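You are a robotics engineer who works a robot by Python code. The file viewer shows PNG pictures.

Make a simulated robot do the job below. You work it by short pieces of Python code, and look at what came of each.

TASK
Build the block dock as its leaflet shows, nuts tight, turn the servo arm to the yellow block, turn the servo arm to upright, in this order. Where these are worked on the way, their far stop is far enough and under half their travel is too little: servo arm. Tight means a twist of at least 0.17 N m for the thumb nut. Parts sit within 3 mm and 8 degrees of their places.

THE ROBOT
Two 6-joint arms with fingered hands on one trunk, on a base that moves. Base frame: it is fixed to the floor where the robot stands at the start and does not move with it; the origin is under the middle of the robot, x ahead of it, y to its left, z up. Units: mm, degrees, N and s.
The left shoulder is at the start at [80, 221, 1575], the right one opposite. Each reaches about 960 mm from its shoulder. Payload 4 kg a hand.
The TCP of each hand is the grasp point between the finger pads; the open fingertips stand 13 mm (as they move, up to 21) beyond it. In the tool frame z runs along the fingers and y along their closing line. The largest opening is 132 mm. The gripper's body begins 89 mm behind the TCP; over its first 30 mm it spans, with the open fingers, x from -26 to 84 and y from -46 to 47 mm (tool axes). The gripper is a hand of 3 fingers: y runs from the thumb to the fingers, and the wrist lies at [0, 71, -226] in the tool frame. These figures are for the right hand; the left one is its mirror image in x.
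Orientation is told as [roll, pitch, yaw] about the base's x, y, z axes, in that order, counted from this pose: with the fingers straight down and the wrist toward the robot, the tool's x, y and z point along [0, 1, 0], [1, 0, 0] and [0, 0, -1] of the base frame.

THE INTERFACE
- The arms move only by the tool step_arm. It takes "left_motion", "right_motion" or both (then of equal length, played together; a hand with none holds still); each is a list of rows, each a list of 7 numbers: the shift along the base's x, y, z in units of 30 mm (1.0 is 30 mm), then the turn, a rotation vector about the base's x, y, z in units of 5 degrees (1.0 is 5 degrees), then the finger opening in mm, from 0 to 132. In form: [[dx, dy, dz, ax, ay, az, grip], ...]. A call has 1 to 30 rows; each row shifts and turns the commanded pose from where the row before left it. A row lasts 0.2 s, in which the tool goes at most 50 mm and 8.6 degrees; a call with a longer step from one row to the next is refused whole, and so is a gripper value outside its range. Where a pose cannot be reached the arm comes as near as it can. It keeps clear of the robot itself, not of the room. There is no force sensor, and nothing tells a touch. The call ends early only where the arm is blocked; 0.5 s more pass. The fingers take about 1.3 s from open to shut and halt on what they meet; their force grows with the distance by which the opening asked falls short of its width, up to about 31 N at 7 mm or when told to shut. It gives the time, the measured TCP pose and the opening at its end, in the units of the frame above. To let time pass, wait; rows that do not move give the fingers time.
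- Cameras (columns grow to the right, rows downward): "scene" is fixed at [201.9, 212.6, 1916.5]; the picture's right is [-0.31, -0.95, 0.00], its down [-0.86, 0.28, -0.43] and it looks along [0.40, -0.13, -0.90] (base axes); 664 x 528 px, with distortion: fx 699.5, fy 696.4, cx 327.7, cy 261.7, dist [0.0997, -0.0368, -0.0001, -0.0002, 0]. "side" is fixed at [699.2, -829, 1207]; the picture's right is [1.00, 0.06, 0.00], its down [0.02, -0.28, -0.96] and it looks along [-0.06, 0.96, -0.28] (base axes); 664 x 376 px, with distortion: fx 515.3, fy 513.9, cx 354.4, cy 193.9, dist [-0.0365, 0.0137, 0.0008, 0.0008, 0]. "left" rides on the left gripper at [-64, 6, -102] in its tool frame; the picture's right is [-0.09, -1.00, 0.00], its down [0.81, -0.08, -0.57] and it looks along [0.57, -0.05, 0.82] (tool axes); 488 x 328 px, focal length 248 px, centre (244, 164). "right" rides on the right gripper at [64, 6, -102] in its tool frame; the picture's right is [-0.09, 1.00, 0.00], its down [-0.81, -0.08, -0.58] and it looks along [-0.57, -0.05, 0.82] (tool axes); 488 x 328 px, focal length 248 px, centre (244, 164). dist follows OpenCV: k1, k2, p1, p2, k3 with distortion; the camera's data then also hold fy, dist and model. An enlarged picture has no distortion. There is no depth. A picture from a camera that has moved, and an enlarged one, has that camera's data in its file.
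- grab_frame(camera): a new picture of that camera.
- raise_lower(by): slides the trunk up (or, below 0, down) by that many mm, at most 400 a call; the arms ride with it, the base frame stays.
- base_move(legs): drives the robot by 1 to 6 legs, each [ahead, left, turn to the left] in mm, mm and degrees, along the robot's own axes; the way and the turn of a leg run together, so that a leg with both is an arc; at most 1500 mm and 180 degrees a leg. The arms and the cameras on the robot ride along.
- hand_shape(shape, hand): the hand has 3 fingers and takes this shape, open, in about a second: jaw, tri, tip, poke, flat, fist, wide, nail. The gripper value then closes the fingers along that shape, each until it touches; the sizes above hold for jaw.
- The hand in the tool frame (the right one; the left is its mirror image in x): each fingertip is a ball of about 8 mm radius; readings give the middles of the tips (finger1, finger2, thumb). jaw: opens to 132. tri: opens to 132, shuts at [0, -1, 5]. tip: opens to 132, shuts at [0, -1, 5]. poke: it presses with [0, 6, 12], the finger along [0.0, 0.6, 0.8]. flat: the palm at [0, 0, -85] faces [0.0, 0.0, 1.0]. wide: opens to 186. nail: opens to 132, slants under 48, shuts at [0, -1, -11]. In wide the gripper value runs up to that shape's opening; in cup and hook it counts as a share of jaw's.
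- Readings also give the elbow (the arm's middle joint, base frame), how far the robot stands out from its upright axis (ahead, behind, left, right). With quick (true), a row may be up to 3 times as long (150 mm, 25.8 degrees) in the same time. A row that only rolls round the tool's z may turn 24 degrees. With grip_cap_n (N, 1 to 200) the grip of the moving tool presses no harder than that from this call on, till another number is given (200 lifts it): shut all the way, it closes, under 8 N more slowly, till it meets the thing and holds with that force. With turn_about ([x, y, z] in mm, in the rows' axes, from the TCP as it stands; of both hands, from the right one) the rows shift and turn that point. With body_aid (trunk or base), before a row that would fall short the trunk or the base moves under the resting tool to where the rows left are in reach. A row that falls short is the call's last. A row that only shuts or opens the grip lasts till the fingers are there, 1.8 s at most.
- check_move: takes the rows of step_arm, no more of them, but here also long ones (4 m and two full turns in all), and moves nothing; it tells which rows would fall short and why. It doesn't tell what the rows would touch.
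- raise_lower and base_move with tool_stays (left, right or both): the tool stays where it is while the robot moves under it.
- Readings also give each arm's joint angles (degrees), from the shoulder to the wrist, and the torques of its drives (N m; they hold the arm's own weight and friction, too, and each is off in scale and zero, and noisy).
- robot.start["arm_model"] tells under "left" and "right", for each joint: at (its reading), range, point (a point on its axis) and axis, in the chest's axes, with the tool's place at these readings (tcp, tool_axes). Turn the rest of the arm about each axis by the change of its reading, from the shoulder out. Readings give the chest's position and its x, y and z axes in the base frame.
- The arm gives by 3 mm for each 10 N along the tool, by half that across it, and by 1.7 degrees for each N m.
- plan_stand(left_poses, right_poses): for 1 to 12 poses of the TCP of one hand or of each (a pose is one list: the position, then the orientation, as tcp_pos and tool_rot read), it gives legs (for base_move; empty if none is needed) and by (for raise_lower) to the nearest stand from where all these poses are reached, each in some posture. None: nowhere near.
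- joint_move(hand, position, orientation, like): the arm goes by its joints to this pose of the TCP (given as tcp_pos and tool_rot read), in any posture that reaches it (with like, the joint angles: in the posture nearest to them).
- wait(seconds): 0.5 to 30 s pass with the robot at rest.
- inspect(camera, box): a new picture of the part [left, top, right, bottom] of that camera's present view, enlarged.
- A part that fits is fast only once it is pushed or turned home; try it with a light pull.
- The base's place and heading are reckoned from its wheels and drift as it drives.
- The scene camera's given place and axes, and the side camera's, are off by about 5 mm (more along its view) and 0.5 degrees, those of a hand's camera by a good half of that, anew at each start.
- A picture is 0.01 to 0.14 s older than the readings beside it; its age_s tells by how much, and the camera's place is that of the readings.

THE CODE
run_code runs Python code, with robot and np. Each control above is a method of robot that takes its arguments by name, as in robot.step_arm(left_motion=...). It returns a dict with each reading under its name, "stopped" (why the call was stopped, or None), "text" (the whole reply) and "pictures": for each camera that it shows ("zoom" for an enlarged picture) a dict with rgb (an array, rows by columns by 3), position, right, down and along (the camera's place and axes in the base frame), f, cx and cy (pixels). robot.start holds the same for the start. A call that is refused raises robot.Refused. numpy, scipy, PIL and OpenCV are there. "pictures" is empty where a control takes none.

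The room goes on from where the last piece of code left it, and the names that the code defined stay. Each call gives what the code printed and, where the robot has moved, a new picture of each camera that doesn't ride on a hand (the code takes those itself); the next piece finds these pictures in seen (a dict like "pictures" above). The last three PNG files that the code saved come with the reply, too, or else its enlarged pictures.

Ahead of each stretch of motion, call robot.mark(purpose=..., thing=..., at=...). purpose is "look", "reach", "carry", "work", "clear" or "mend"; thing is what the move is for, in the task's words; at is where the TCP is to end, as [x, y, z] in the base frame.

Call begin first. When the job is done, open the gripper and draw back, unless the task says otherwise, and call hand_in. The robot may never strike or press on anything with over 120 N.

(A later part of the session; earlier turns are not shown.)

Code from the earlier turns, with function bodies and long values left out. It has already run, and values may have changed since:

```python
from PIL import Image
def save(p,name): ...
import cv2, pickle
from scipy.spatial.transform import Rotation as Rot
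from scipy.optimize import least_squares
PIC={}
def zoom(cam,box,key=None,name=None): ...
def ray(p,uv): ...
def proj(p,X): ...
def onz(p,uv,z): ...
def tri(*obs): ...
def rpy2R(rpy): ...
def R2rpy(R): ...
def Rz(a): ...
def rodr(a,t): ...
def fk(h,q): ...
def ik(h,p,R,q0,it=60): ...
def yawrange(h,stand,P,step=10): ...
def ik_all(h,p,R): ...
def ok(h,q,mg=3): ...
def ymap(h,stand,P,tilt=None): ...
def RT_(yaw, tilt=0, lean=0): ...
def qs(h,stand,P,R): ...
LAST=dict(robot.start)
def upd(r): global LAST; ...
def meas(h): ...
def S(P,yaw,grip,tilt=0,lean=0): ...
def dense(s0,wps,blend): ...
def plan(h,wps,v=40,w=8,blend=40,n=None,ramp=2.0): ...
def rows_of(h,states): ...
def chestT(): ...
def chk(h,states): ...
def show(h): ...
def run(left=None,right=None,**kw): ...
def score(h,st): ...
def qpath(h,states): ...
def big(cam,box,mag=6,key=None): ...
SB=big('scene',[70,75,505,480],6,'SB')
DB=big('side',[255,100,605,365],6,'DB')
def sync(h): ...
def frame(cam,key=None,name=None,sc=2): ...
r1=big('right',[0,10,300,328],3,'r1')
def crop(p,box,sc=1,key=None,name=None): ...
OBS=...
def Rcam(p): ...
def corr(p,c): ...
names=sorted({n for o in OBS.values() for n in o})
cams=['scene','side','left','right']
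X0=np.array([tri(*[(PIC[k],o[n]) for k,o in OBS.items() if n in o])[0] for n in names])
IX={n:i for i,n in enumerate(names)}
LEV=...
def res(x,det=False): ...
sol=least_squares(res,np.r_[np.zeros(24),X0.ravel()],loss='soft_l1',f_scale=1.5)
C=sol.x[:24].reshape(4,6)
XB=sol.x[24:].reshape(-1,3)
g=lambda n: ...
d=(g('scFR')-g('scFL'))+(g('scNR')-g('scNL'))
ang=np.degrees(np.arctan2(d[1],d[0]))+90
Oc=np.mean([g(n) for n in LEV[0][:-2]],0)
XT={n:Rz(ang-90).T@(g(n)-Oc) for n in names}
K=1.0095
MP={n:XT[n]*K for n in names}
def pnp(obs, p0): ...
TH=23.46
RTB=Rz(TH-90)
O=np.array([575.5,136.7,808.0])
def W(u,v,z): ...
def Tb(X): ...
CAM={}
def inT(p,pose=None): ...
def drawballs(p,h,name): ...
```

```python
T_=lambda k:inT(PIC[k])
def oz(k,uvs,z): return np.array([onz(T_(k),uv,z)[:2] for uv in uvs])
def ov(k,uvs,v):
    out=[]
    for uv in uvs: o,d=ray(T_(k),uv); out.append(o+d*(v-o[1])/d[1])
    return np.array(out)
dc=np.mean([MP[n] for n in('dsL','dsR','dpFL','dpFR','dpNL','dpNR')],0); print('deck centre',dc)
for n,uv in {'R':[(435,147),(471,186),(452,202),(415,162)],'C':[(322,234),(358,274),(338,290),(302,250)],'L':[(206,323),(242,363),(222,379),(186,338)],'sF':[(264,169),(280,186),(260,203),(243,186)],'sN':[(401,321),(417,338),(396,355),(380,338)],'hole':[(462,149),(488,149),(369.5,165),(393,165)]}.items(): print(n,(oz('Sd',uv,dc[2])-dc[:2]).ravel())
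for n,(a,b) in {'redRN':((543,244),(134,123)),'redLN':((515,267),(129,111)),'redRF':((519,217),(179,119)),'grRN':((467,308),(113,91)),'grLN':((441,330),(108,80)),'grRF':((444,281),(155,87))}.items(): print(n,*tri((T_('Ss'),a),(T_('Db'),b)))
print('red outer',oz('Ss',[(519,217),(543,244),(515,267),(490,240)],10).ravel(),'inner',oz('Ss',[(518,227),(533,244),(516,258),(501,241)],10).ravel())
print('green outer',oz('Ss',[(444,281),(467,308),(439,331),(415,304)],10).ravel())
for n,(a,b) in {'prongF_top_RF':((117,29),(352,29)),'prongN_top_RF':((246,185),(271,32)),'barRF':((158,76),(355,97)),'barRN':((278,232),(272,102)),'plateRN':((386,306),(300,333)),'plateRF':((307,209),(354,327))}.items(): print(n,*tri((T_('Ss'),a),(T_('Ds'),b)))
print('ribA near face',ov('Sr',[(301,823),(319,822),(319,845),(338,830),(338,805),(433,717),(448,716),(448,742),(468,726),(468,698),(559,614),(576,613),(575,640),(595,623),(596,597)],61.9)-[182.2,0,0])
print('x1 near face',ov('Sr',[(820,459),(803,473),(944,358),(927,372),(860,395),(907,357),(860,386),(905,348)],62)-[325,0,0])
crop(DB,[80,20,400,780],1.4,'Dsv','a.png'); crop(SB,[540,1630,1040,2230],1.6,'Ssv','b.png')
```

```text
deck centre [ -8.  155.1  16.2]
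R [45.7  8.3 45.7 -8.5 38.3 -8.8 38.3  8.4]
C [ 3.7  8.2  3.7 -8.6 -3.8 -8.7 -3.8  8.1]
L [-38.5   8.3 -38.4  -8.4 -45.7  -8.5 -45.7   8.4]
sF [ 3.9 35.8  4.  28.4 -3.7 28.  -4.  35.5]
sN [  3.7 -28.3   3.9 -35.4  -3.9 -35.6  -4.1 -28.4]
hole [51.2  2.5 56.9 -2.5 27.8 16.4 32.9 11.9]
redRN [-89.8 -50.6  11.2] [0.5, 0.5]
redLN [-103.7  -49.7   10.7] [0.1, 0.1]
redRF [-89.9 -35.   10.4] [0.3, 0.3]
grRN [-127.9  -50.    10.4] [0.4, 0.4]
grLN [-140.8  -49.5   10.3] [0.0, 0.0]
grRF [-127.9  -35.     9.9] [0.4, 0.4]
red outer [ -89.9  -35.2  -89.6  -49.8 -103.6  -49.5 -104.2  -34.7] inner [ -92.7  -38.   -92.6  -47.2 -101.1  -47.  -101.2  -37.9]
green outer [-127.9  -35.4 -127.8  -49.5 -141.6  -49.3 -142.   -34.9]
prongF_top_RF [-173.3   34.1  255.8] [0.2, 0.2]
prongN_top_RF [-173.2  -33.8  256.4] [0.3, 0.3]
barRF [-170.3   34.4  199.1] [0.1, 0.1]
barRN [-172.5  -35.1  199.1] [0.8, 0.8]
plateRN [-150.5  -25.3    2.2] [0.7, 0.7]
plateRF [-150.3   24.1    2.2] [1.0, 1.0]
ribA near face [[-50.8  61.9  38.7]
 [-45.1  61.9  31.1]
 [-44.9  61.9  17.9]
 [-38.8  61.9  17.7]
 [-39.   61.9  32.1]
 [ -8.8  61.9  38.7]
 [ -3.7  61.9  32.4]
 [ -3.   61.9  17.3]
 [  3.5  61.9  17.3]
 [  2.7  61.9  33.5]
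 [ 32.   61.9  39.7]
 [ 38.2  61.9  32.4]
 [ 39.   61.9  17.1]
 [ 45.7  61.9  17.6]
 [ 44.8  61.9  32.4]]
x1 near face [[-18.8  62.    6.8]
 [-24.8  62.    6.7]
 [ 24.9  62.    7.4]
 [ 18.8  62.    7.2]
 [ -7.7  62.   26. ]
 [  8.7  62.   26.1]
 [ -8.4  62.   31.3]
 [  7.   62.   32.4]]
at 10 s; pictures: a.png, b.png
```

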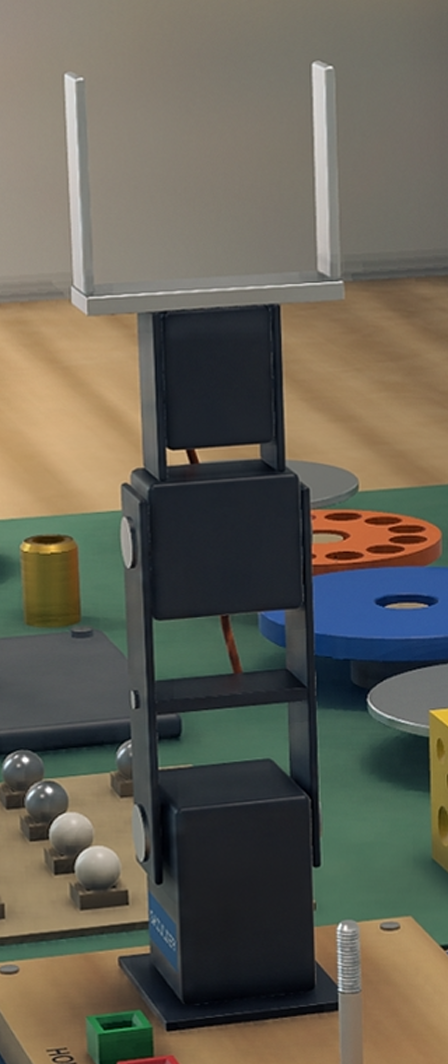

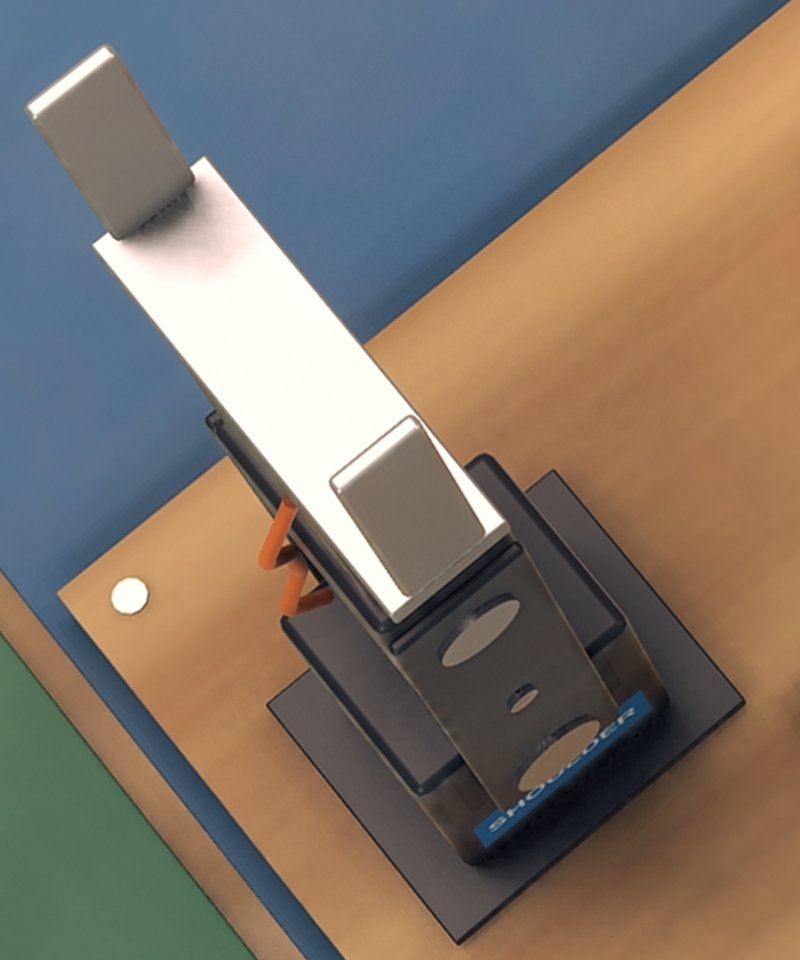

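```python
from scipy.ndimage import map_coordinates
from scipy.spatial import ConvexHull
class Obj:
    def __init__(s,t=(0,0,0),yaw=0): s.segs=[];s.sol=[];s.cyl=[];s.t=np.array(t,float);s.R=Rz(yaw)
    def line(s,*P,close=False):
        P=[np.array(p,float) for p in P]; P+=P[:1] if close else []
        s.segs+=list(zip(P[:-1],P[1:])); return s
    def solid(s,V): s.sol.append(np.unique(ConvexHull(np.array(V,float)).equations.round(5),axis=0)); return s
    def sbox(s,x0,x1,y0,y1,z0,z1): return s.solid([(x,y,z) for x in(x0,x1) for y in(y0,y1) for z in(z0,z1)])
    def rect(s,x,y,w,h,z): return s.line((x-w/2,y-h/2,z),(x+w/2,y-h/2,z),(x+w/2,y+h/2,z),(x-w/2,y+h/2,z),close=True)
    def box(s,x,y,w,h,z0,z1,bottom=True):
        s.sbox(x-w/2,x+w/2,y-h/2,y+h/2,z0,z1); s.rect(x,y,w,h,z1)
        if bottom: s.rect(x,y,w,h,z0)
        for a in(-1,1):
            for b in(-1,1): s.line((x+a*w/2,y+b*h/2,z0),(x+a*w/2,y+b*h/2,z1))
        return s
    def circ(s,x,y,z,r,n=16): return s.line(*[(x+r*np.cos(a),y+r*np.sin(a),z) for a in np.arange(n)*2*np.pi/n],close=True)
    def cone(s,x,y,z0,z1,r0,r1,sil=True):
        s.solid([(x+r*np.cos(a),y+r*np.sin(a),z) for z,r in((z0,r0),(z1,r1)) for a in np.arange(16)*np.pi/8])
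        if sil: s.cyl.append((x,y,z0,z1,r0,r1))
        return s
    def plate(s,prof,th):
        for y in(-th/2,th/2): s.line(*[(x,y,z) for x,z in prof],close=True)
        for x,z in prof: s.line((x,-th/2,z),(x,th/2,z))
        return s
    def at(s,t,R=None):
        import copy; o=copy.copy(s); o.t=np.array(t,float); o.R=s.R.copy() if R is None else R; return o
    def samples(s,C,step):
        segs=list(s.segs); c=s.R.T@(C-s.t)
        for x,y,z0,z1,r0,r1 in s.cyl:
            d=c[:2]-[x,y]; D=np.linalg.norm(d); a0=np.arctan2(d[1],d[0]); k=(r1-r0)/(z1-z0); ca=(r0+k*(c[2]-z0))/D
            if abs(ca)<1:
                for sg in(-1,1):
                    a=a0+sg*np.arccos(ca); e=np.array([np.cos(a),np.sin(a)]); segs.append((np.r_[[x,y]+r0*e,z0],np.r_[[x,y]+r1*e,z1]))
        P=[];D=[]
        for a,b in segs:
            L=np.linalg.norm(b-a); n=max(1,int(L/step)); 
            for t in (np.arange(n)+.5)/n: P.append(a+(b-a)*t); D.append((b-a)/L)
        return np.array(P).reshape(-1,3),np.array(D).reshape(-1,3)
def hidden(C,X,objs,shr=0.12):
    h=np.zeros(len(X),bool)
    for o in objs:
        c=o.R.T@(C-o.t); Y=(X-o.t)@o.R; d=Y-c
        for E in o.sol:
            a=E[:,:3]@c+E[:,3]+shr; b=d@E[:,:3].T
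            with np.errstate(divide='ignore',invalid='ignore'): t=-a/b
            lo=np.where(b<0,t,-1e9).max(1); hi=np.where(b>0,t,1e9).min(1); bad=((np.abs(b)<1e-12)&(a>0)).any(1)
            h|=(np.maximum(lo,0)<np.minimum(hi,1))&~bad
    return h
def m_long():
    o=Obj(); pr=[(-65,0),(-29,0),(-29,-8.5),(-27.5,-10),(-14.5,-10),(-13,-8.5),(-13,0),(13,0),(13,-8.5),(14.5,-10),(27.5,-10),(29,-8.5),(29,0),(65,0),(65,36)]
    for c in(42,0,-42): pr+=[(c+5.3,36),(c+3.3,34),(c+3.3,18),(c-3.3,18),(c-3.3,34),(c-5.3,36)]
    o.plate(pr+[(-65,36)],6); o.sbox(-65,65,-3,3,0,18)
    for a,b in((-65,-45.3),(-38.7,-3.3),(3.3,38.7),(45.3,65)): o.solid([(x,y,z) for y in(-3,3) for x,z in((a,17),(b,17),(a,34),(b,34),(a+2*(a>-65),36),(b-2*(b<65),36))])
    for c in(-21,21): o.sbox(c-8,c+8,-3,3,-8.5,1)
    return o
def m_cross():
    o=Obj(); o.plate([(-45,0),(-25.3,0),(-25.3,18),(-18.7,18),(-18.7,0),(18.7,0),(18.7,18),(25.3,18),(25.3,0),(45,0),(45,36),(8,36),(8,40.5),(-8,40.5),(-8,36),(-45,36)],6)
    o.sbox(-45,45,-3,3,18,36).sbox(-45,-25.3,-3,3,0,19).sbox(25.3,45,-3,3,0,19).sbox(-18.7,18.7,-3,3,0,19).sbox(-8,8,-3,3,35,41); return o
def m_deck():   # origin: middle of the top face
    o=Obj().box(0,0,136,92,-6,0)
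    for c in(-42,0,42): o.rect(c,0,7.4,16.8,0)
    for b in(-1,1):
        o.rect(0,32*b,7.8,7.2,0); o.circ(54*b,0,0,3.7)
        for a in(-1,1): o.circ(30.2*a,14*b,0,3.2)
    return o
def m_board():
    o=Obj().box(-75.3,0,300.4,130,-14,0,False)
    for a in(-1,1):
        for b in(-1,1): o.rect(21*a,22*b,16.8,6.8,0)
        o.cone(54*a,0,0,56.5,3,3); o.circ(54*a,0,58,2.2,12); o.circ(66.1,56.1*a,0.8,2.9,12); o.circ(-216.4,56.1*a,0.8,2.9,12)
    for u in(-96.8,-134.8): o.box(u,-42.3,14.4,14.6,0,10.2); o.rect(u,-42.3,8.8,9,10.2)
    return o
def m_mat():
    z=-11.4; return Obj().line((378.8,171,z),(378.8,-77,z),(105.3,-76.9,z),(105.3,125.6,z),(266,125.6,z),(266,171,z),close=True)
BOARD=m_board(); MAT=m_mat()
PARTS={'A':m_long().at((182.2,64.9,-1.5)),'B':m_long().at((182.2,109.9,-1.5)),'x1':m_cross().at((325,64.8,-11)),'x2':m_cross().at((325,109.9,-11)),'x3':m_cross().at((325,155,-11)),'deck':m_deck().at(dc)}
def capsule(o,a,b,ra,rb):
    V=np.array([[x,y,z] for x in(-1,0,1) for y in(-1,0,1) for z in(-1,0,1) if (x,y,z)!=(0,0,0)],float); V/=np.linalg.norm(V,axis=1)[:,None]
    o.solid(np.vstack([np.array(a)+ra*V,np.array(b)+rb*V]))
def m_hand(h,tips,mg=2):
    o=Obj()
    for t in tips:
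        t=np.array(t); sg=1 if t is not None and t[1]>np.mean([tips[0][1],tips[2][1]]) else -1; g=abs(t[1]-np.mean([tips[0][1],tips[2][1]]))
        dip=t+[0,sg*(13-0.12*g),-16]; pip=np.array([t[0],sg*(31+0.55*g),-44]); bs=np.array([t[0],sg*34,-90])
        capsule(o,t+[0,-sg,1],dip,9+mg,10+mg); capsule(o,dip,pip,10+mg,13+mg); capsule(o,pip,bs,13+mg,14+mg)
    o.sbox(-28,28,-48,48,-150,-85); return o
def prep(p):
    if 'lab' not in p: p['lab']=cv2.GaussianBlur(cv2.cvtColor(np.asarray(p['rgb']).astype(np.float32)/255,cv2.COLOR_RGB2Lab),(0,0),1.0)
    return p['lab']
def vis(p,o,occ,step):
    P,D=o.samples(p['position'],step)
    if not len(P): return P,D
    X=P@o.R.T+o.t; uv=proj(p,X); H,Wd=p['rgb'].shape[:2]
    k=(uv[:,0]>6)&(uv[:,1]>6)&(uv[:,0]<Wd-6)&(uv[:,1]<H-6)&((X-p['position'])@p['along']>20); P,D,X=P[k],D[k],X[k]
    k=~hidden(p['position'],X,[o]+[q for q in occ if q is not o]); return P[k],D[k]
def match(p,X,D,rad):
    uv=proj(p,X); t=proj(p,X+D*0.5)-uv; L=np.linalg.norm(t,axis=1); t/=L[:,None]+1e-9; n=np.stack([-t[:,1],t[:,0]],1); lab=prep(p)
    s=np.arange(-rad-1,rad+1.01,0.5); a=np.array([-2.,-1,0,1,2]); G=uv[:,None,None,:]+s[None,:,None,None]*n[:,None,None,:]+a[None,None,:,None]*t[:,None,None,:]-0.5
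    v=np.stack([map_coordinates(lab[...,c],[G[...,1],G[...,0]],order=1,mode='nearest').mean(2) for c in range(3)],-1)
    g=np.linalg.norm(v[:,2:]-v[:,:-2],axis=-1); s=s[1:-1]; pk=np.zeros_like(g,bool); pk[:,1:-1]=(g[:,1:-1]>=g[:,:-2])&(g[:,1:-1]>=g[:,2:])
    sc=np.where(pk,np.sqrt(g),0)*np.exp(-0.5*(s/(0.8*rad))**2); i=sc.argmax(1).clip(1,len(s)-2); r=np.arange(len(X)); g0,g1,g2=g[r,i-1],g[r,i],g[r,i+1]
    off=s[i]+0.5*np.clip(0.5*(g0-g2)/(g0-2*g1+g2-1e-9),-1,1); w=np.clip((g1-0.5)/2.5,0,1)*(sc.max(1)>0)
    return uv+n*off[:,None],n,w
def dpose(t,R,x,c=None):
    dR=Rot.from_rotvec(np.radians(x[3:])).as_matrix(); c=t if c is None else c
    return c+dR@(t-c)+x[:3],dR@R
def fit_obj(pics,o,occ=(),sig=(3,3,3,2,2,2),rads=(8,5,3,2),step=1.5,c=None,verbose=True):
    tot=np.zeros(6); cl=np.zeros(3) if c is None else np.array(c,float)
    for rad in rads:
        M=[]
        for p in pics:
            P,D=vis(p,o,list(occ),step)
            if len(P): M.append((p,P)+match(p,P@o.R.T+o.t,D@o.R.T,rad))
        cc=o.t+o.R@cl
        def f(x):
            t,R=dpose(o.t,o.R,x,cc); return np.concatenate([((proj(p,P@R.T+t)-m)*n).sum(1)*w for p,P,m,n,w in M]+[(x+tot)/np.array(sig)])
        s=least_squares(f,np.zeros(6),loss='cauchy',f_scale=max(0.7,rad/4)); o.t,o.R=dpose(o.t,o.R,s.x,cc); tot+=s.x
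    if verbose: print('  fit: t',np.array2string(o.t,precision=2),'rot',np.array2string(Rot.from_matrix(o.R).as_euler('xyz',degrees=True),precision=2),'n',[int(m[4].sum()) for m in M],'med',np.median(np.abs(s.fun)).round(2),'sd',np.array2string(np.sqrt(np.diag(np.linalg.inv(s.jac.T@s.jac)))*2,precision=2))
    return o
def fit_cam(p,objs,occ=(),sig=(3,3,3,.3,.3,.3),rads=(12,8,5,3,2),step=2.,verbose=True):
    tot=np.zeros(6); p=dict(p); prep(p)
    for rad in rads:
        X=[];Dd=[]
        for o in objs:
            P,D=vis(p,o,list(objs)+list(occ),step); X.append(P@o.R.T+o.t); Dd.append(D@o.R.T)
        X=np.vstack(X); m,n,w=match(p,X,np.vstack(Dd),rad)
        f=lambda x:np.r_[((proj(corr(p,x),X)-m)*n).sum(1)*w,(x+tot)/np.array(sig)*2]
        s=least_squares(f,np.zeros(6),loss='cauchy',f_scale=max(0.7,rad/4)); p=corr(p,s.x); tot+=s.x
    if verbose: print('  cam:',p['cam'],'moved',np.array2string(tot,precision=2),'n',int(w.sum()),'med',np.median(np.abs(s.fun)).round(2),'sd',np.array2string(np.sqrt(np.diag(np.linalg.inv(s.jac.T@s.jac)))*2,precision=2))
    return p
def draw(p,objs,occ=(),name=None,box=None,sc=1,step=1.,cols=None):
    q=crop(p,box or [0,0,p['rgb'].shape[1],p['rgb'].shape[0]],sc); im=q['rgb'].copy()
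    for i,o in enumerate(objs):
        P,D=vis(q,o,list(objs)+list(occ),step)
        if len(P):
            for x,y in proj(q,P@o.R.T+o.t): cv2.circle(im,(int((x-.5)*16),int((y-.5)*16)),12,(cols or [(0,255,255),(255,0,255),(0,255,0),(255,255,0)])[i%4],-1,cv2.LINE_AA,4)
    if name: Image.fromarray(im).save(name)
    return im
def around(p,X,w,h=None):
    c=proj(p,np.array(X,float)); h=h or w; return [c[0]-w/2,c[1]-h/2,c[0]+w/2,c[1]+h/2]
SBt,DBt=inT(SB),inT(DB); prep(SBt);prep(DBt)
for k,o in PARTS.items(): print(k); fit_obj([SBt,DBt],o,occ=[q for q in PARTS.values()],sig=(1,1,1,1,1,1),rads=(3,2))
draw(SBt,[MAT]+list(PARTS.values()),name='a.png',box=[1330,460,2230,1260],sc=1.2)
draw(DBt,[MAT]+list(PARTS.values()),name='b.png',box=[580,680,1500,1480],sc=1.2)
draw(SBt,[BOARD,PARTS['deck']],name='c.png',box=[690,980,1760,2150],sc=1)
```

```text
A
  fit: t [182.1   65.05  -1.88] rot [ 0.36 -0.09 -0.05] n [443, 403] med 0.17 sd [0.08 0.06 0.08 0.13 0.11 0.05]
B
  fit: t [182.12 110.06  -1.81] rot [ 0.2  -0.07 -0.06] n [435, 378] med 0.18 sd [0.08 0.07 0.08 0.14 0.1  0.05]
x1
  fit: t [325.12  64.98 -10.9 ] rot [ 0.29  0.02 -0.01] n [272, 244] med 0.18 sd [0.1  0.07 0.1  0.15 0.16 0.08]
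x2
  fit: t [325.17 110.06 -10.82] rot [0.35 0.05 0.01] n [273, 243] med 0.15 sd [0.1  0.07 0.09 0.16 0.15 0.08]
x3
  fit: t [325.2  155.14 -10.77] rot [ 0.41  0.   -0.02] n [286, 244] med 0.21 sd [0.09 0.08 0.09 0.18 0.15 0.09]
deck
  fit: t [ -8.   155.11  16.17] rot [ 0.05 -0.01 -0.03] n [664, 686] med 0.23 sd [0.04 0.04 0.05 0.07 0.05 0.05]
at 10 s; pictures: a.png, b.png, c.png
```

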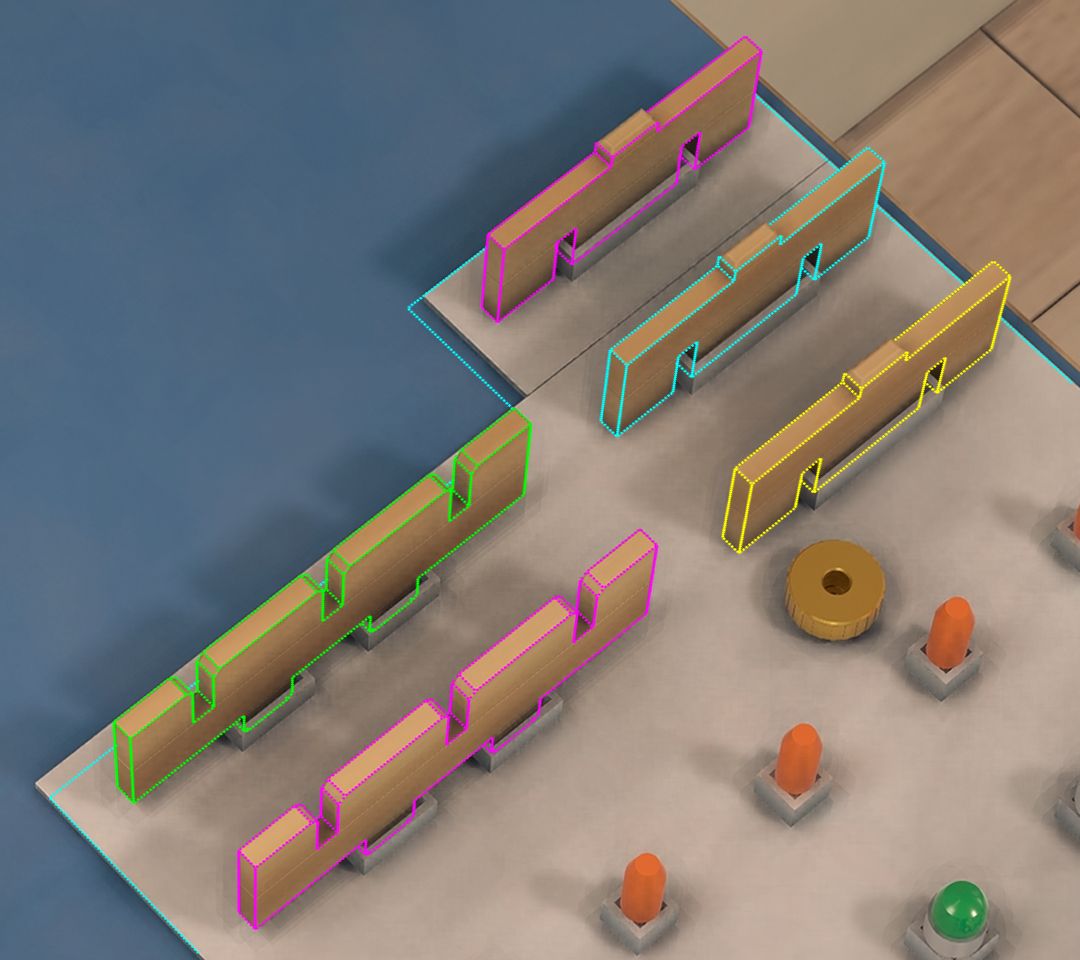

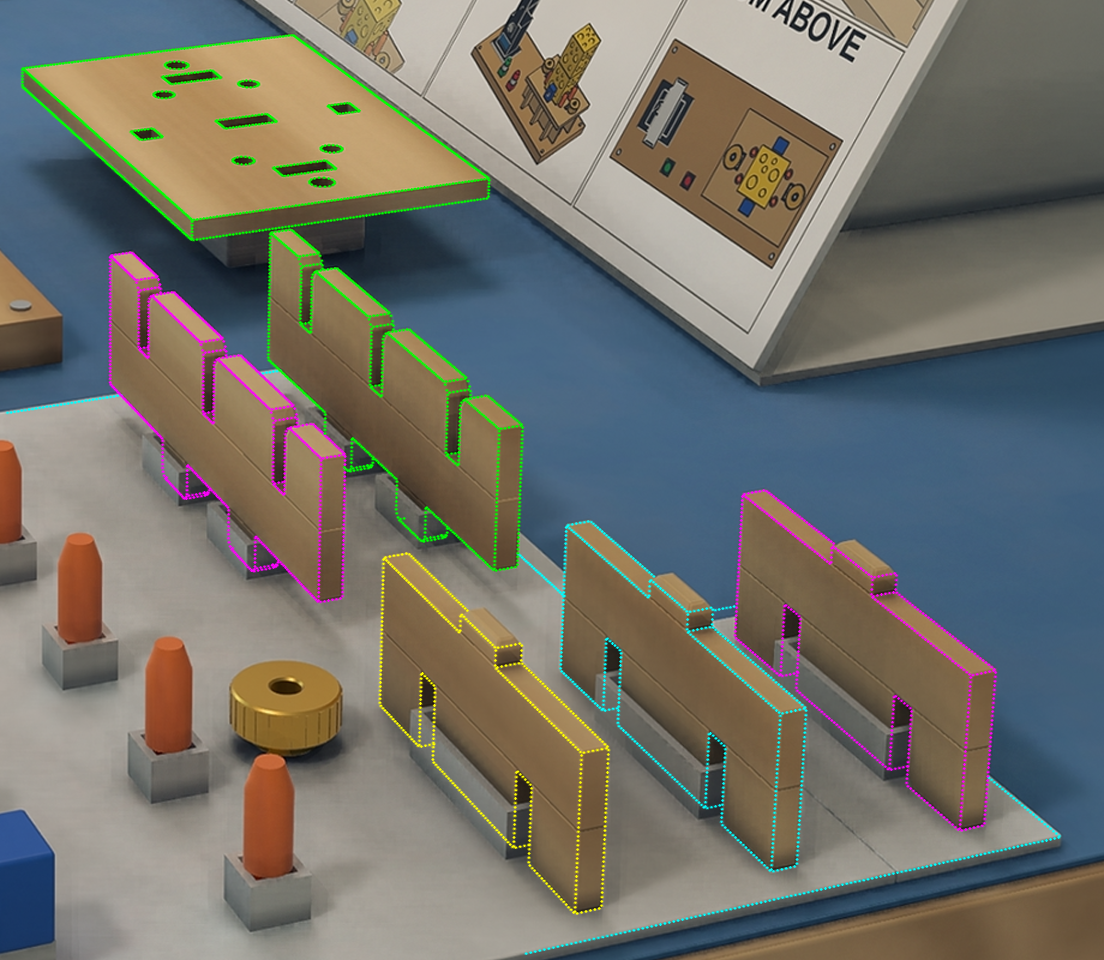

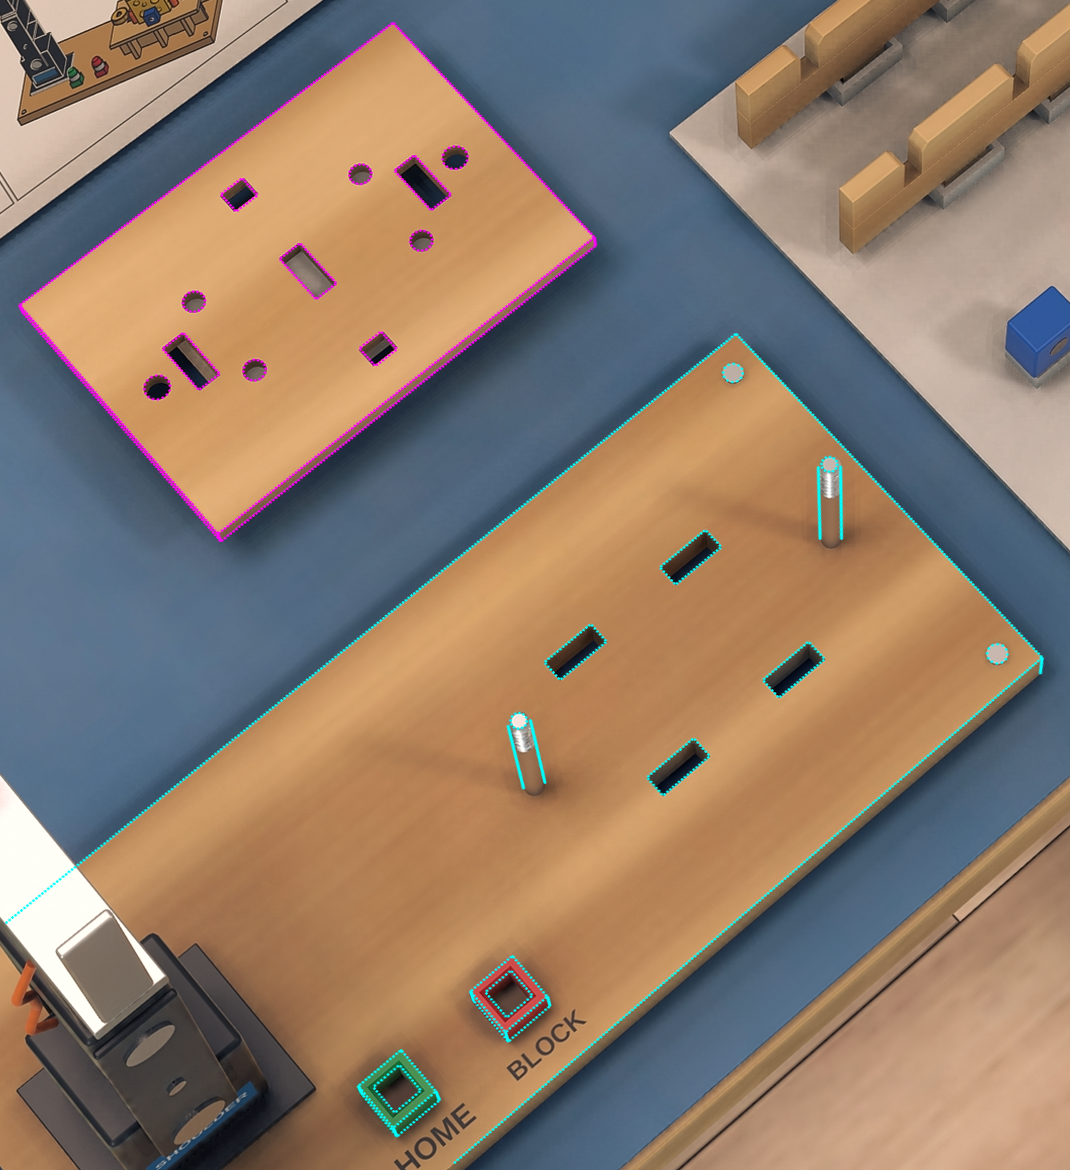

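```python
print(oz('Sr',[(36,784),(424,297),(524,395)],-11.4))
def Tz(k,uvs,v): return ov(k,uvs,v).round(1)
print('post4',Tz('Dp',[(888,546),(928,546),(875,583),(937,583),(874,680),(935,680)],4.8))
def hu(k,uvs,X):  # intersect with the vertical plane through X facing the camera -> (lateral,z)
    p=T_(k); n=np.array(X,float)-p['position']; n[2]=0; n/=np.linalg.norm(n); out=[]
    for uv in uvs:
        o,d=ray(p,uv); Y=o+d*((np.array(X)-o)@n)/(d@n); out.append([(Y-X)@np.array([n[1],-n[0],0]),Y[2]])
    return np.array(out).ravel()
print('post4',hu('Dp',[(888,546),(928,546),(876,581),(937,581),(874,678),(935,678)],MP['post4']))
print('nut2',hu('Dp',[(858,457),(998,457),(858,500),(996,500),(905,453),(950,453),(897,523),(958,523),(927,542)],MP['nut2']))
for n,(a,b) in {'green':((589,468),(378,345)),'red':((742,338),(474,483))}.items(): print(n,*tri((T_('Sp'),a),(T_('Dp'),b)))
print('red',hu('Dp',[(449,483),(499,483),(434,515),(512,515),(434,535),(512,535),(428,538),(519,538),(428,584),(519,584)],[292.6,-50,0]))
for n,(a,b) in {'p4h_RN':((756,104),(885,697)),'p4h_LN':((718,132),(851,661)),'p4h_RNb':((751,120),(884,757)),'sBh_RNb':((918,253),(560,831)),'rh_RN':((776,373),(446,607)),'Ah_R':((190,263),(882,277))}.items(): print(n,*tri((T_('Sp'),a),(T_('Dp'),b)))
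print('sens',hu('Dp',[(562,675),(561,787)],MP['sB_RN']))
crop(SB,[1850,1260,2250,1540],2.5,None,'a.png'); crop(DB,[320,1050,620,1420],2.7,None,'b.png')
```

```text
[[105.3 130.7]
 [271.4 170.7]
 [270.9 132. ]]
post4 [[339.8   4.8  18.4]
 [355.    4.8  26.6]
 [335.    4.8   9.2]
 [358.6   4.8  22. ]
 [335.3   4.8  -8.3]
 [358.7   4.8   5. ]]
post4 [-3.1 22.2  3.2 22.5 -4.9 15.9  4.8 16.3 -4.9 -1.5  4.8 -1. ]
nut2 [-12.1   0.8  12.1   1.9 -12.   -7.5  12.   -6.5  -4.    2.    3.8   2.3  -5.1 -11.7   5.5 -11.2   0.2 -15.2]
green [242.7 -49.9  16.7] [0.0, 0.0]
red [294.6 -49.9  16.8] [0.1, 0.1]
red [-3.3 15.8  4.9 15.7 -5.9  9.9  7.1  9.7 -5.9  6.2  7.   6.  -6.9  5.7  8.2  5.4 -7.  -2.9  8.2 -3.2]
p4h_RN [352.3  -1.7  -0.7] [0.8, 0.8]
p4h_LN [339.5  -1.4  -1.2] [0.2, 0.2]
p4h_RNb [353.1  -1.6 -10.9] [0.4, 0.4]
sBh_RNb [356.3 -56.7  -9.5] [0.4, 0.4]
rh_RN [302.1 -57.7  -0.6] [0.3, 0.3]
Ah_R [215.6  58.9  -1.5] [0.3, 0.3]
sens [-0.1 17.1 -0.3 -2.3]
at 10 s; pictures: a.png, b.png
```

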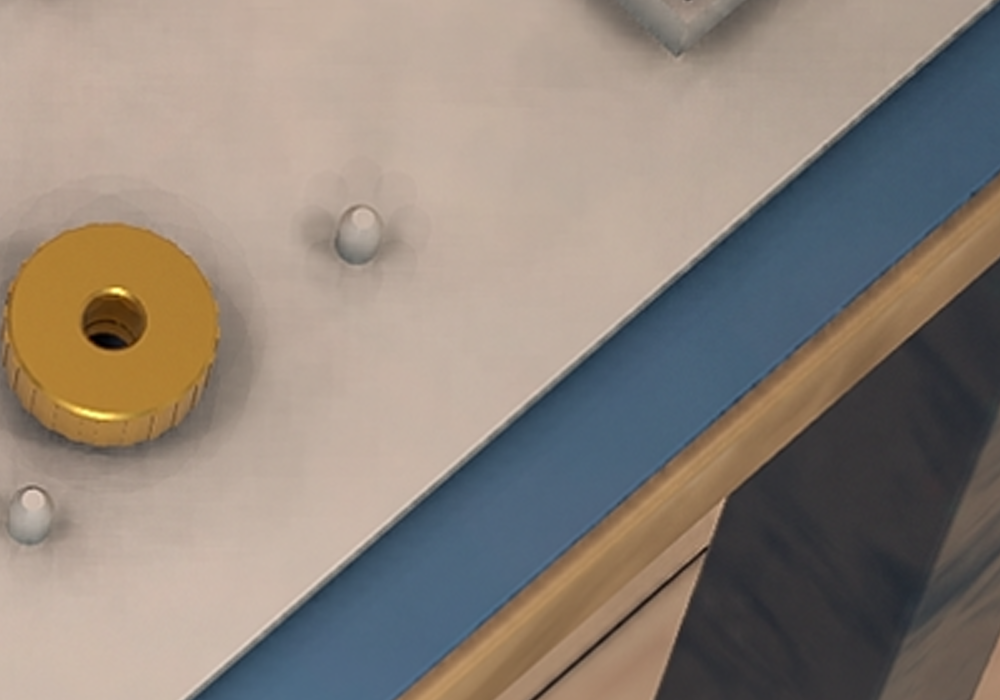

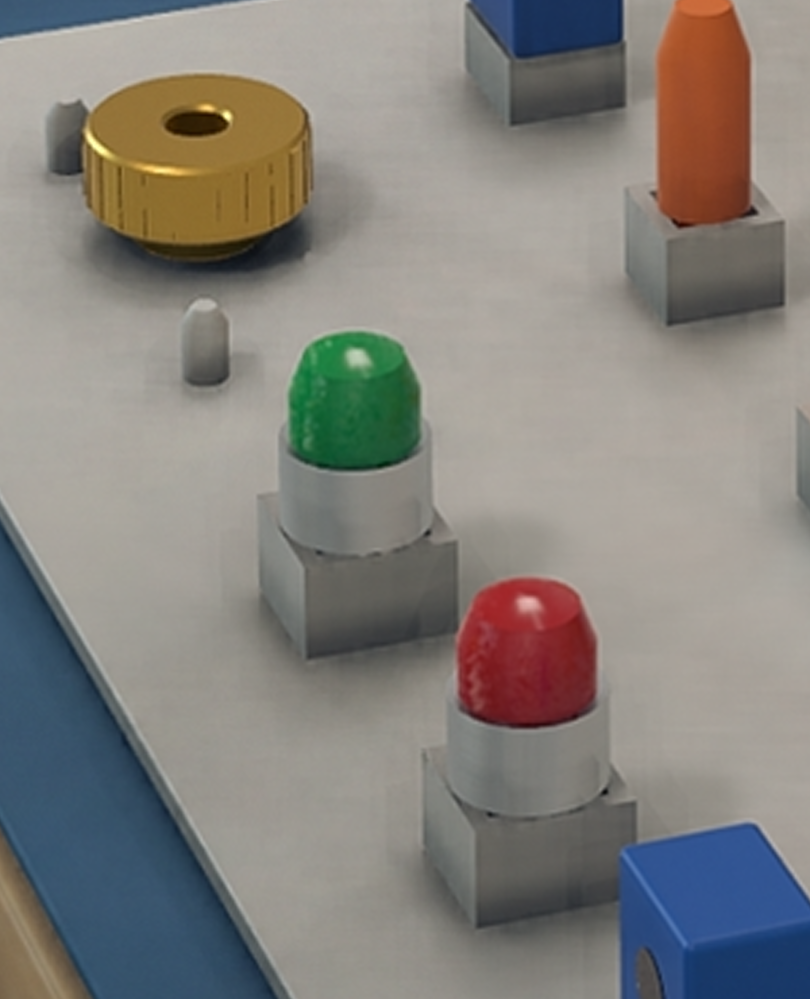

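```python
def m_post(): return Obj().cone(0,0,-24,-6.2,4.85,4.85).cone(0,0,-6.2,0,4.85,3.1).circ(0,0,0,3.1,12).circ(0,0,-24,4.85)
def m_nut(): return Obj().cone(0,0,-8.6,-0.6,12,12).cone(0,0,-0.6,0,12,11.4,False).circ(0,0,-0.3,11.8,32).circ(0,0,-9,11.8,32).circ(0,0,0,3.5).cone(0,0,-13,-9,6.5,6.5)
def m_light(): return Obj().cone(0,0,-19,-11,7.5,7.5).circ(0,0,-19,7.5,24).circ(0,0,-11,7.5,24).cone(0,0,-11,-6,6.5,6.5).cone(0,0,-6,0,6.5,4.2).circ(0,0,0,4.2)
def m_sens(): return Obj().box(0,0,17.8,12.6,-19.5,-0.2)
def m_block(s=48.8): return Obj().box(0,0,s,s,-s,0)
def m_mat():
    z=-11.4; o=Obj().line((378.8,171,z),(378.8,-77,z),(105.3,-76.9,z),(105.3,131,z),(271.2,131,z),(271.2,171,z),close=True)
    for u in(191.1,243.1,295.1,347.1): o.box(u,4.9,12.8,12.8,z,-1.2)
    for u in(243.1,295.1): o.box(u,-50,14.6,14.6,z,-1.2)
    for v in(65,110):
        for u in(161.1,203.1): o.box(u,v,23.6,12,z,-3)
    for v in(65,110,155): o.box(325.1,v,44,12,z,-1.2)
    return o
MAT=m_mat()
for i in range(1,5): PARTS['post%d'%i]=m_post().at(MP['post%d'%i])
for i in(1,2): PARTS['nut%d'%i]=m_nut().at(MP['nut%d'%i])
PARTS['green']=m_light().at((243,-50,16.6));PARTS['red']=m_light().at((295,-50,16.6));PARTS['sA']=m_sens().at((138.9,4.8,17));PARTS['sB']=m_sens().at((346.9,-50.2,17))
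PARTS['kR']=m_block().at(np.mean([MP['kR%d'%i] for i in(1,2,3,4)],0),Rz(10.3));PARTS['kL']=m_block().at(np.mean([MP['kL%d'%i] for i in(1,2,3,4)],0),Rz(1))
for k in list(PARTS)[6:]:
    print(k,end=''); fit_obj([SBt,DBt],PARTS[k],occ=list(PARTS.values())+[MAT],sig=(1,1,1,.01,.01,2 if k[0] in 'sk' else .01),rads=(3,2),step=1)
draw(SBt,[MAT]+list(PARTS.values()),name='a.png',box=[1340,720,2560,1640],sc=1)
draw(DBt,[MAT]+list(PARTS.values()),name='b.png',box=[200,850,1200,1611],sc=1.1)
pl=plan('left',[S(W(110,30,120),182,26),S(W(161,65,66),180,24)],blend=60)
chk('left',pl); print(robot.check_move(left_motion=rows_of('left',pl))['text'])
```

```text
post1  fit: t [191.09   4.84  22.12] rot [ 0. -0. -0.] n [53, 55] med 0.2 sd [0.13 0.08 0.21 0.02 0.02 0.02]
post2  fit: t [243.09   4.82  22.12] rot [ 0. -0.  0.] n [54, 55] med 0.24 sd [0.13 0.08 0.21 0.02 0.02 0.02]
post3  fit: t [295.12   4.82  22.15] rot [ 0. -0. -0.] n [53, 55] med 0.21 sd [0.13 0.08 0.21 0.02 0.02 0.02]
post4  fit: t [347.12   4.82  22.18] rot [ 0. -0.  0.] n [55, 57] med 0.2 sd [0.13 0.08 0.19 0.02 0.02 0.02]
nut1  fit: t [159.24 -41.5    2.19] rot [ 0. -0. -0.] n [124, 122] med 0.63 sd [0.14 0.11 0.12 0.02 0.02 0.02]
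nut2  fit: t [286.93  35.67   2.34] rot [ 0. -0. -0.] n [122, 127] med 0.6 sd [0.13 0.11 0.12 0.02 0.02 0.02]
green  fit: t [243.23 -50.21  18.13] rot [-0.  0.  0.] n [57, 57] med 0.2 sd [0.17 0.1  0.34 0.02 0.02 0.02]
red  fit: t [295.47 -50.15  17.52] rot [-0.  0.  0.] n [60, 45] med 0.25 sd [0.22 0.12 0.49 0.02 0.02 0.02]
sA  fit: t [139.23   4.7   17.16] rot [ 0.   -0.   -0.65] n [136, 143] med 0.34 sd [0.12 0.08 0.11 0.02 0.02 0.62]
sB  fit: t [347.18 -50.43  17.09] rot [ 0.   -0.   -0.19] n [138, 141] med 0.55 sd [0.12 0.08 0.13 0.02 0.02 0.7 ]
kR  fit: t [318.01 366.99  35.32] rot [ 0.   -0.   10.42] n [396, 431] med 0.34 sd [0.06 0.07 0.06 0.03 0.02 0.12]
kL  fit: t [-297.78  124.75   34.66] rot [0.24 0.23 1.36] n [426, 431] med 0.36 sd [0.06 0.07 0.1  0.12 0.12 0.11]
left 8 rows; qmin [ -49.   -8.    0.   73.  -33.  -91. -131.] qmax [ -48.   20.    0.  123.  -30.  -68. -126.] maxstep 10.0
every row is in reach
left fingertips at the last pose, as now bent (base frame): [[664.0, 12.0, 867.0], [674.0, -10.0, 867.0], [731.0, 28.0, 868.0]]
at 10 s; pictures: scene, side, a.png, b.png
```

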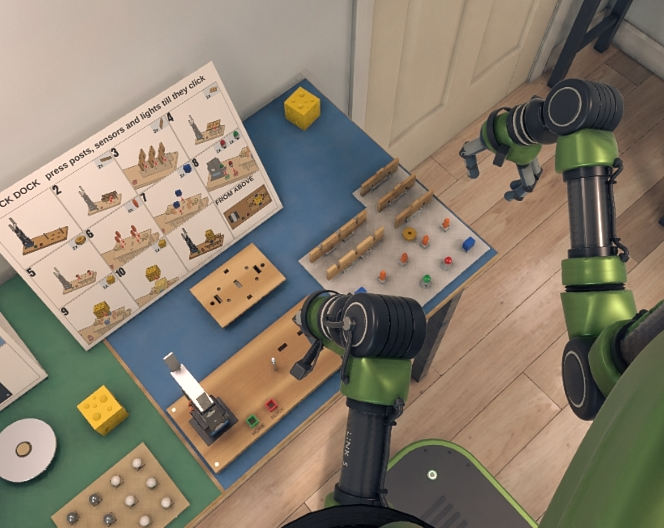

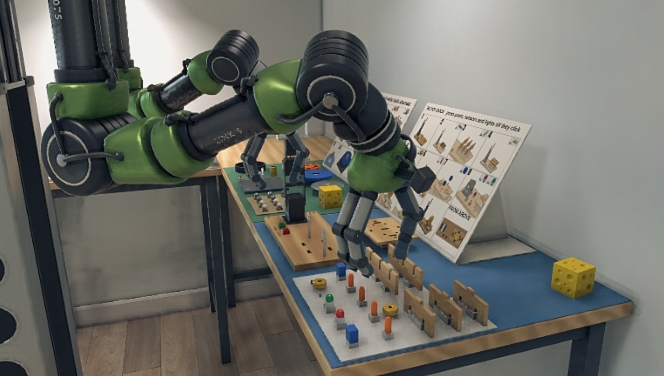

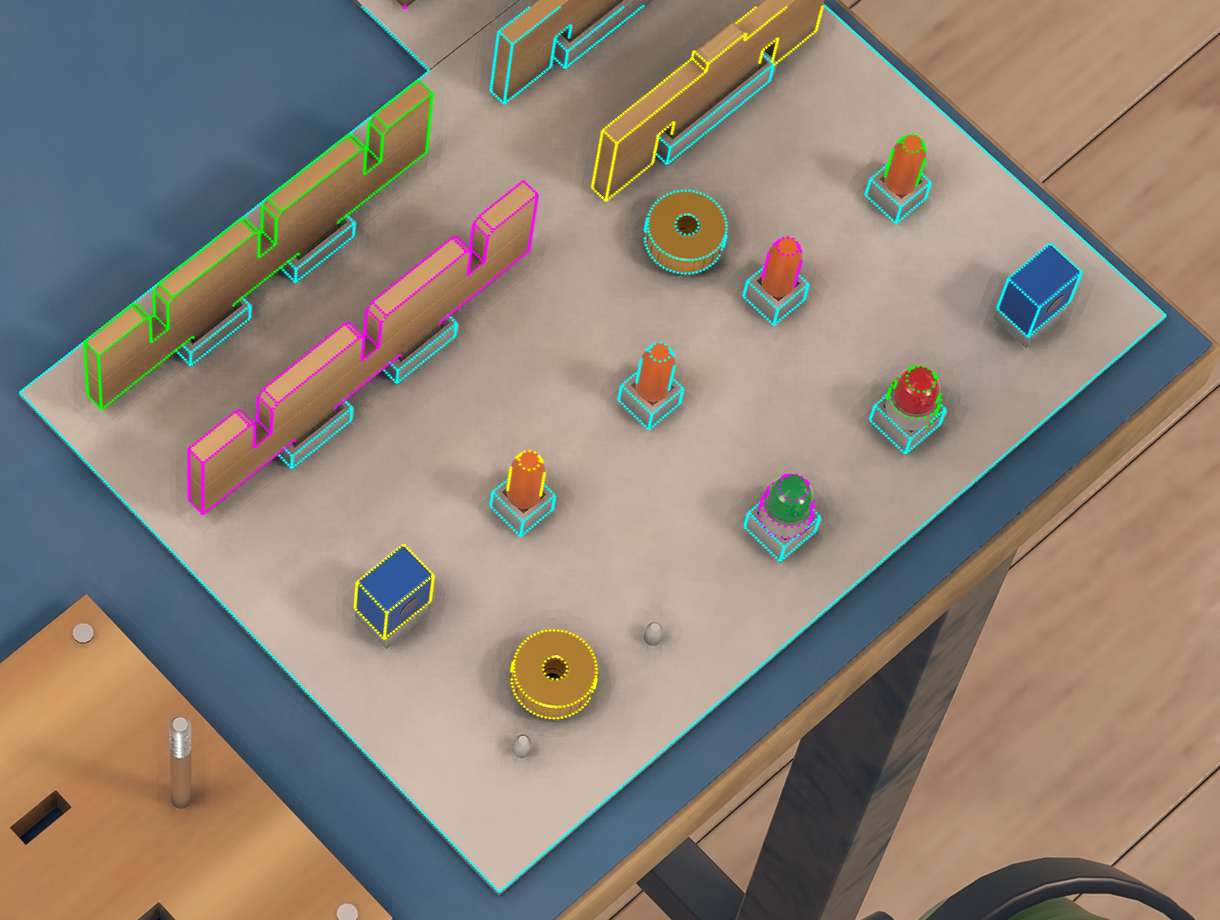

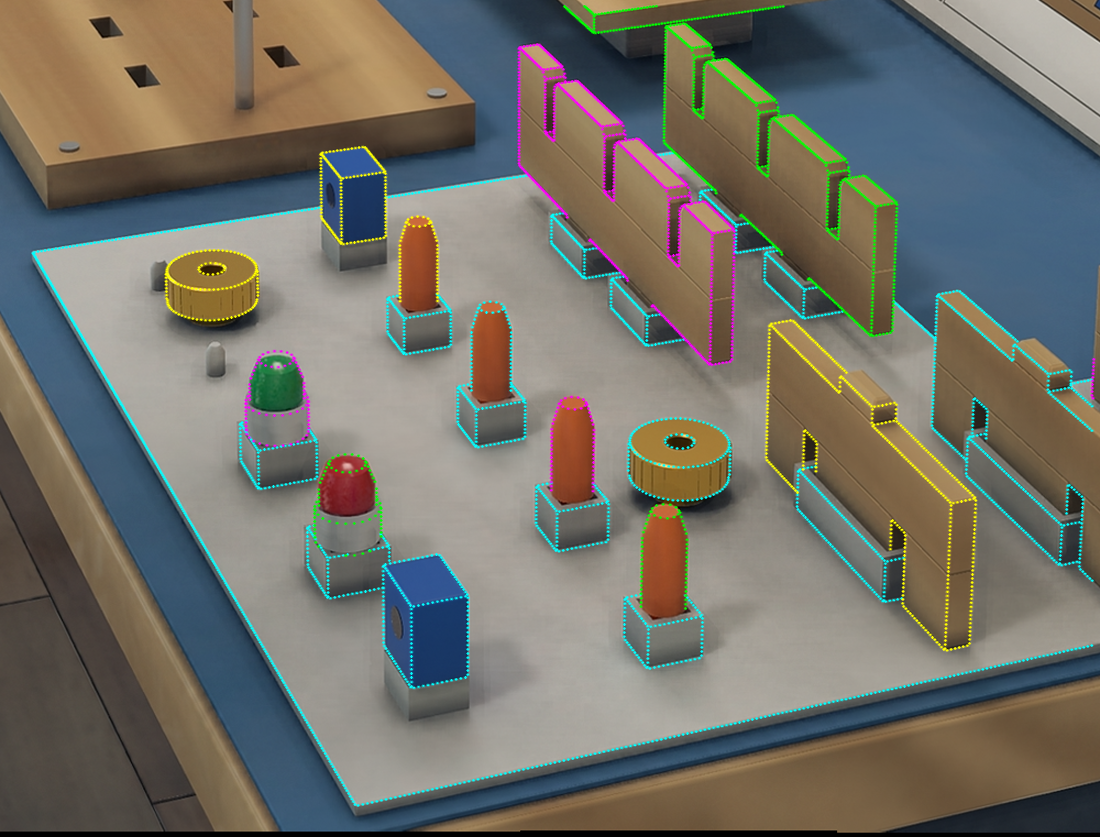

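```python
def mark(purpose,thing,P): robot.mark(purpose=purpose,thing=thing,at=[round(float(v),1) for v in P])
mark('reach','long rib',W(161,65,30))
r=run(left=pl)
MOUNT={}
for h in('left','right'):
    # nominal mount from the start readings
    pass
l2=big('left',[90,0,400,250],3,'l2'); save(l2,'a.png')
P,R=meas('left'); print(R.T@(l2['position']-P), np.array2string(R.T@Rcam(l2),precision=4)); print(LAST['left_fingertips'])
```

```text
left t 12.0 tcp(table) [161.5  64.7  64.8] err [-0.3 -0.5 -1.2] rot err [-0.1  0.4  0. ] gap 23.6 q [-48.2, 20.5, 0.0, 72.8, -31.4, -68.0, -125.8] chest z 1455.8
[ -61.4    7.1 -101.6] [[-0.0924  0.8145  0.5728]
 [-0.9957 -0.0734 -0.0562]
 [-0.0037 -0.5755  0.8178]]
[[-11.7, 20.2, 5.4], [12.2, 21.0, 5.4], [0.8, -21.4, 4.4]]
at 12 s; pictures: scene, side, a.png
```

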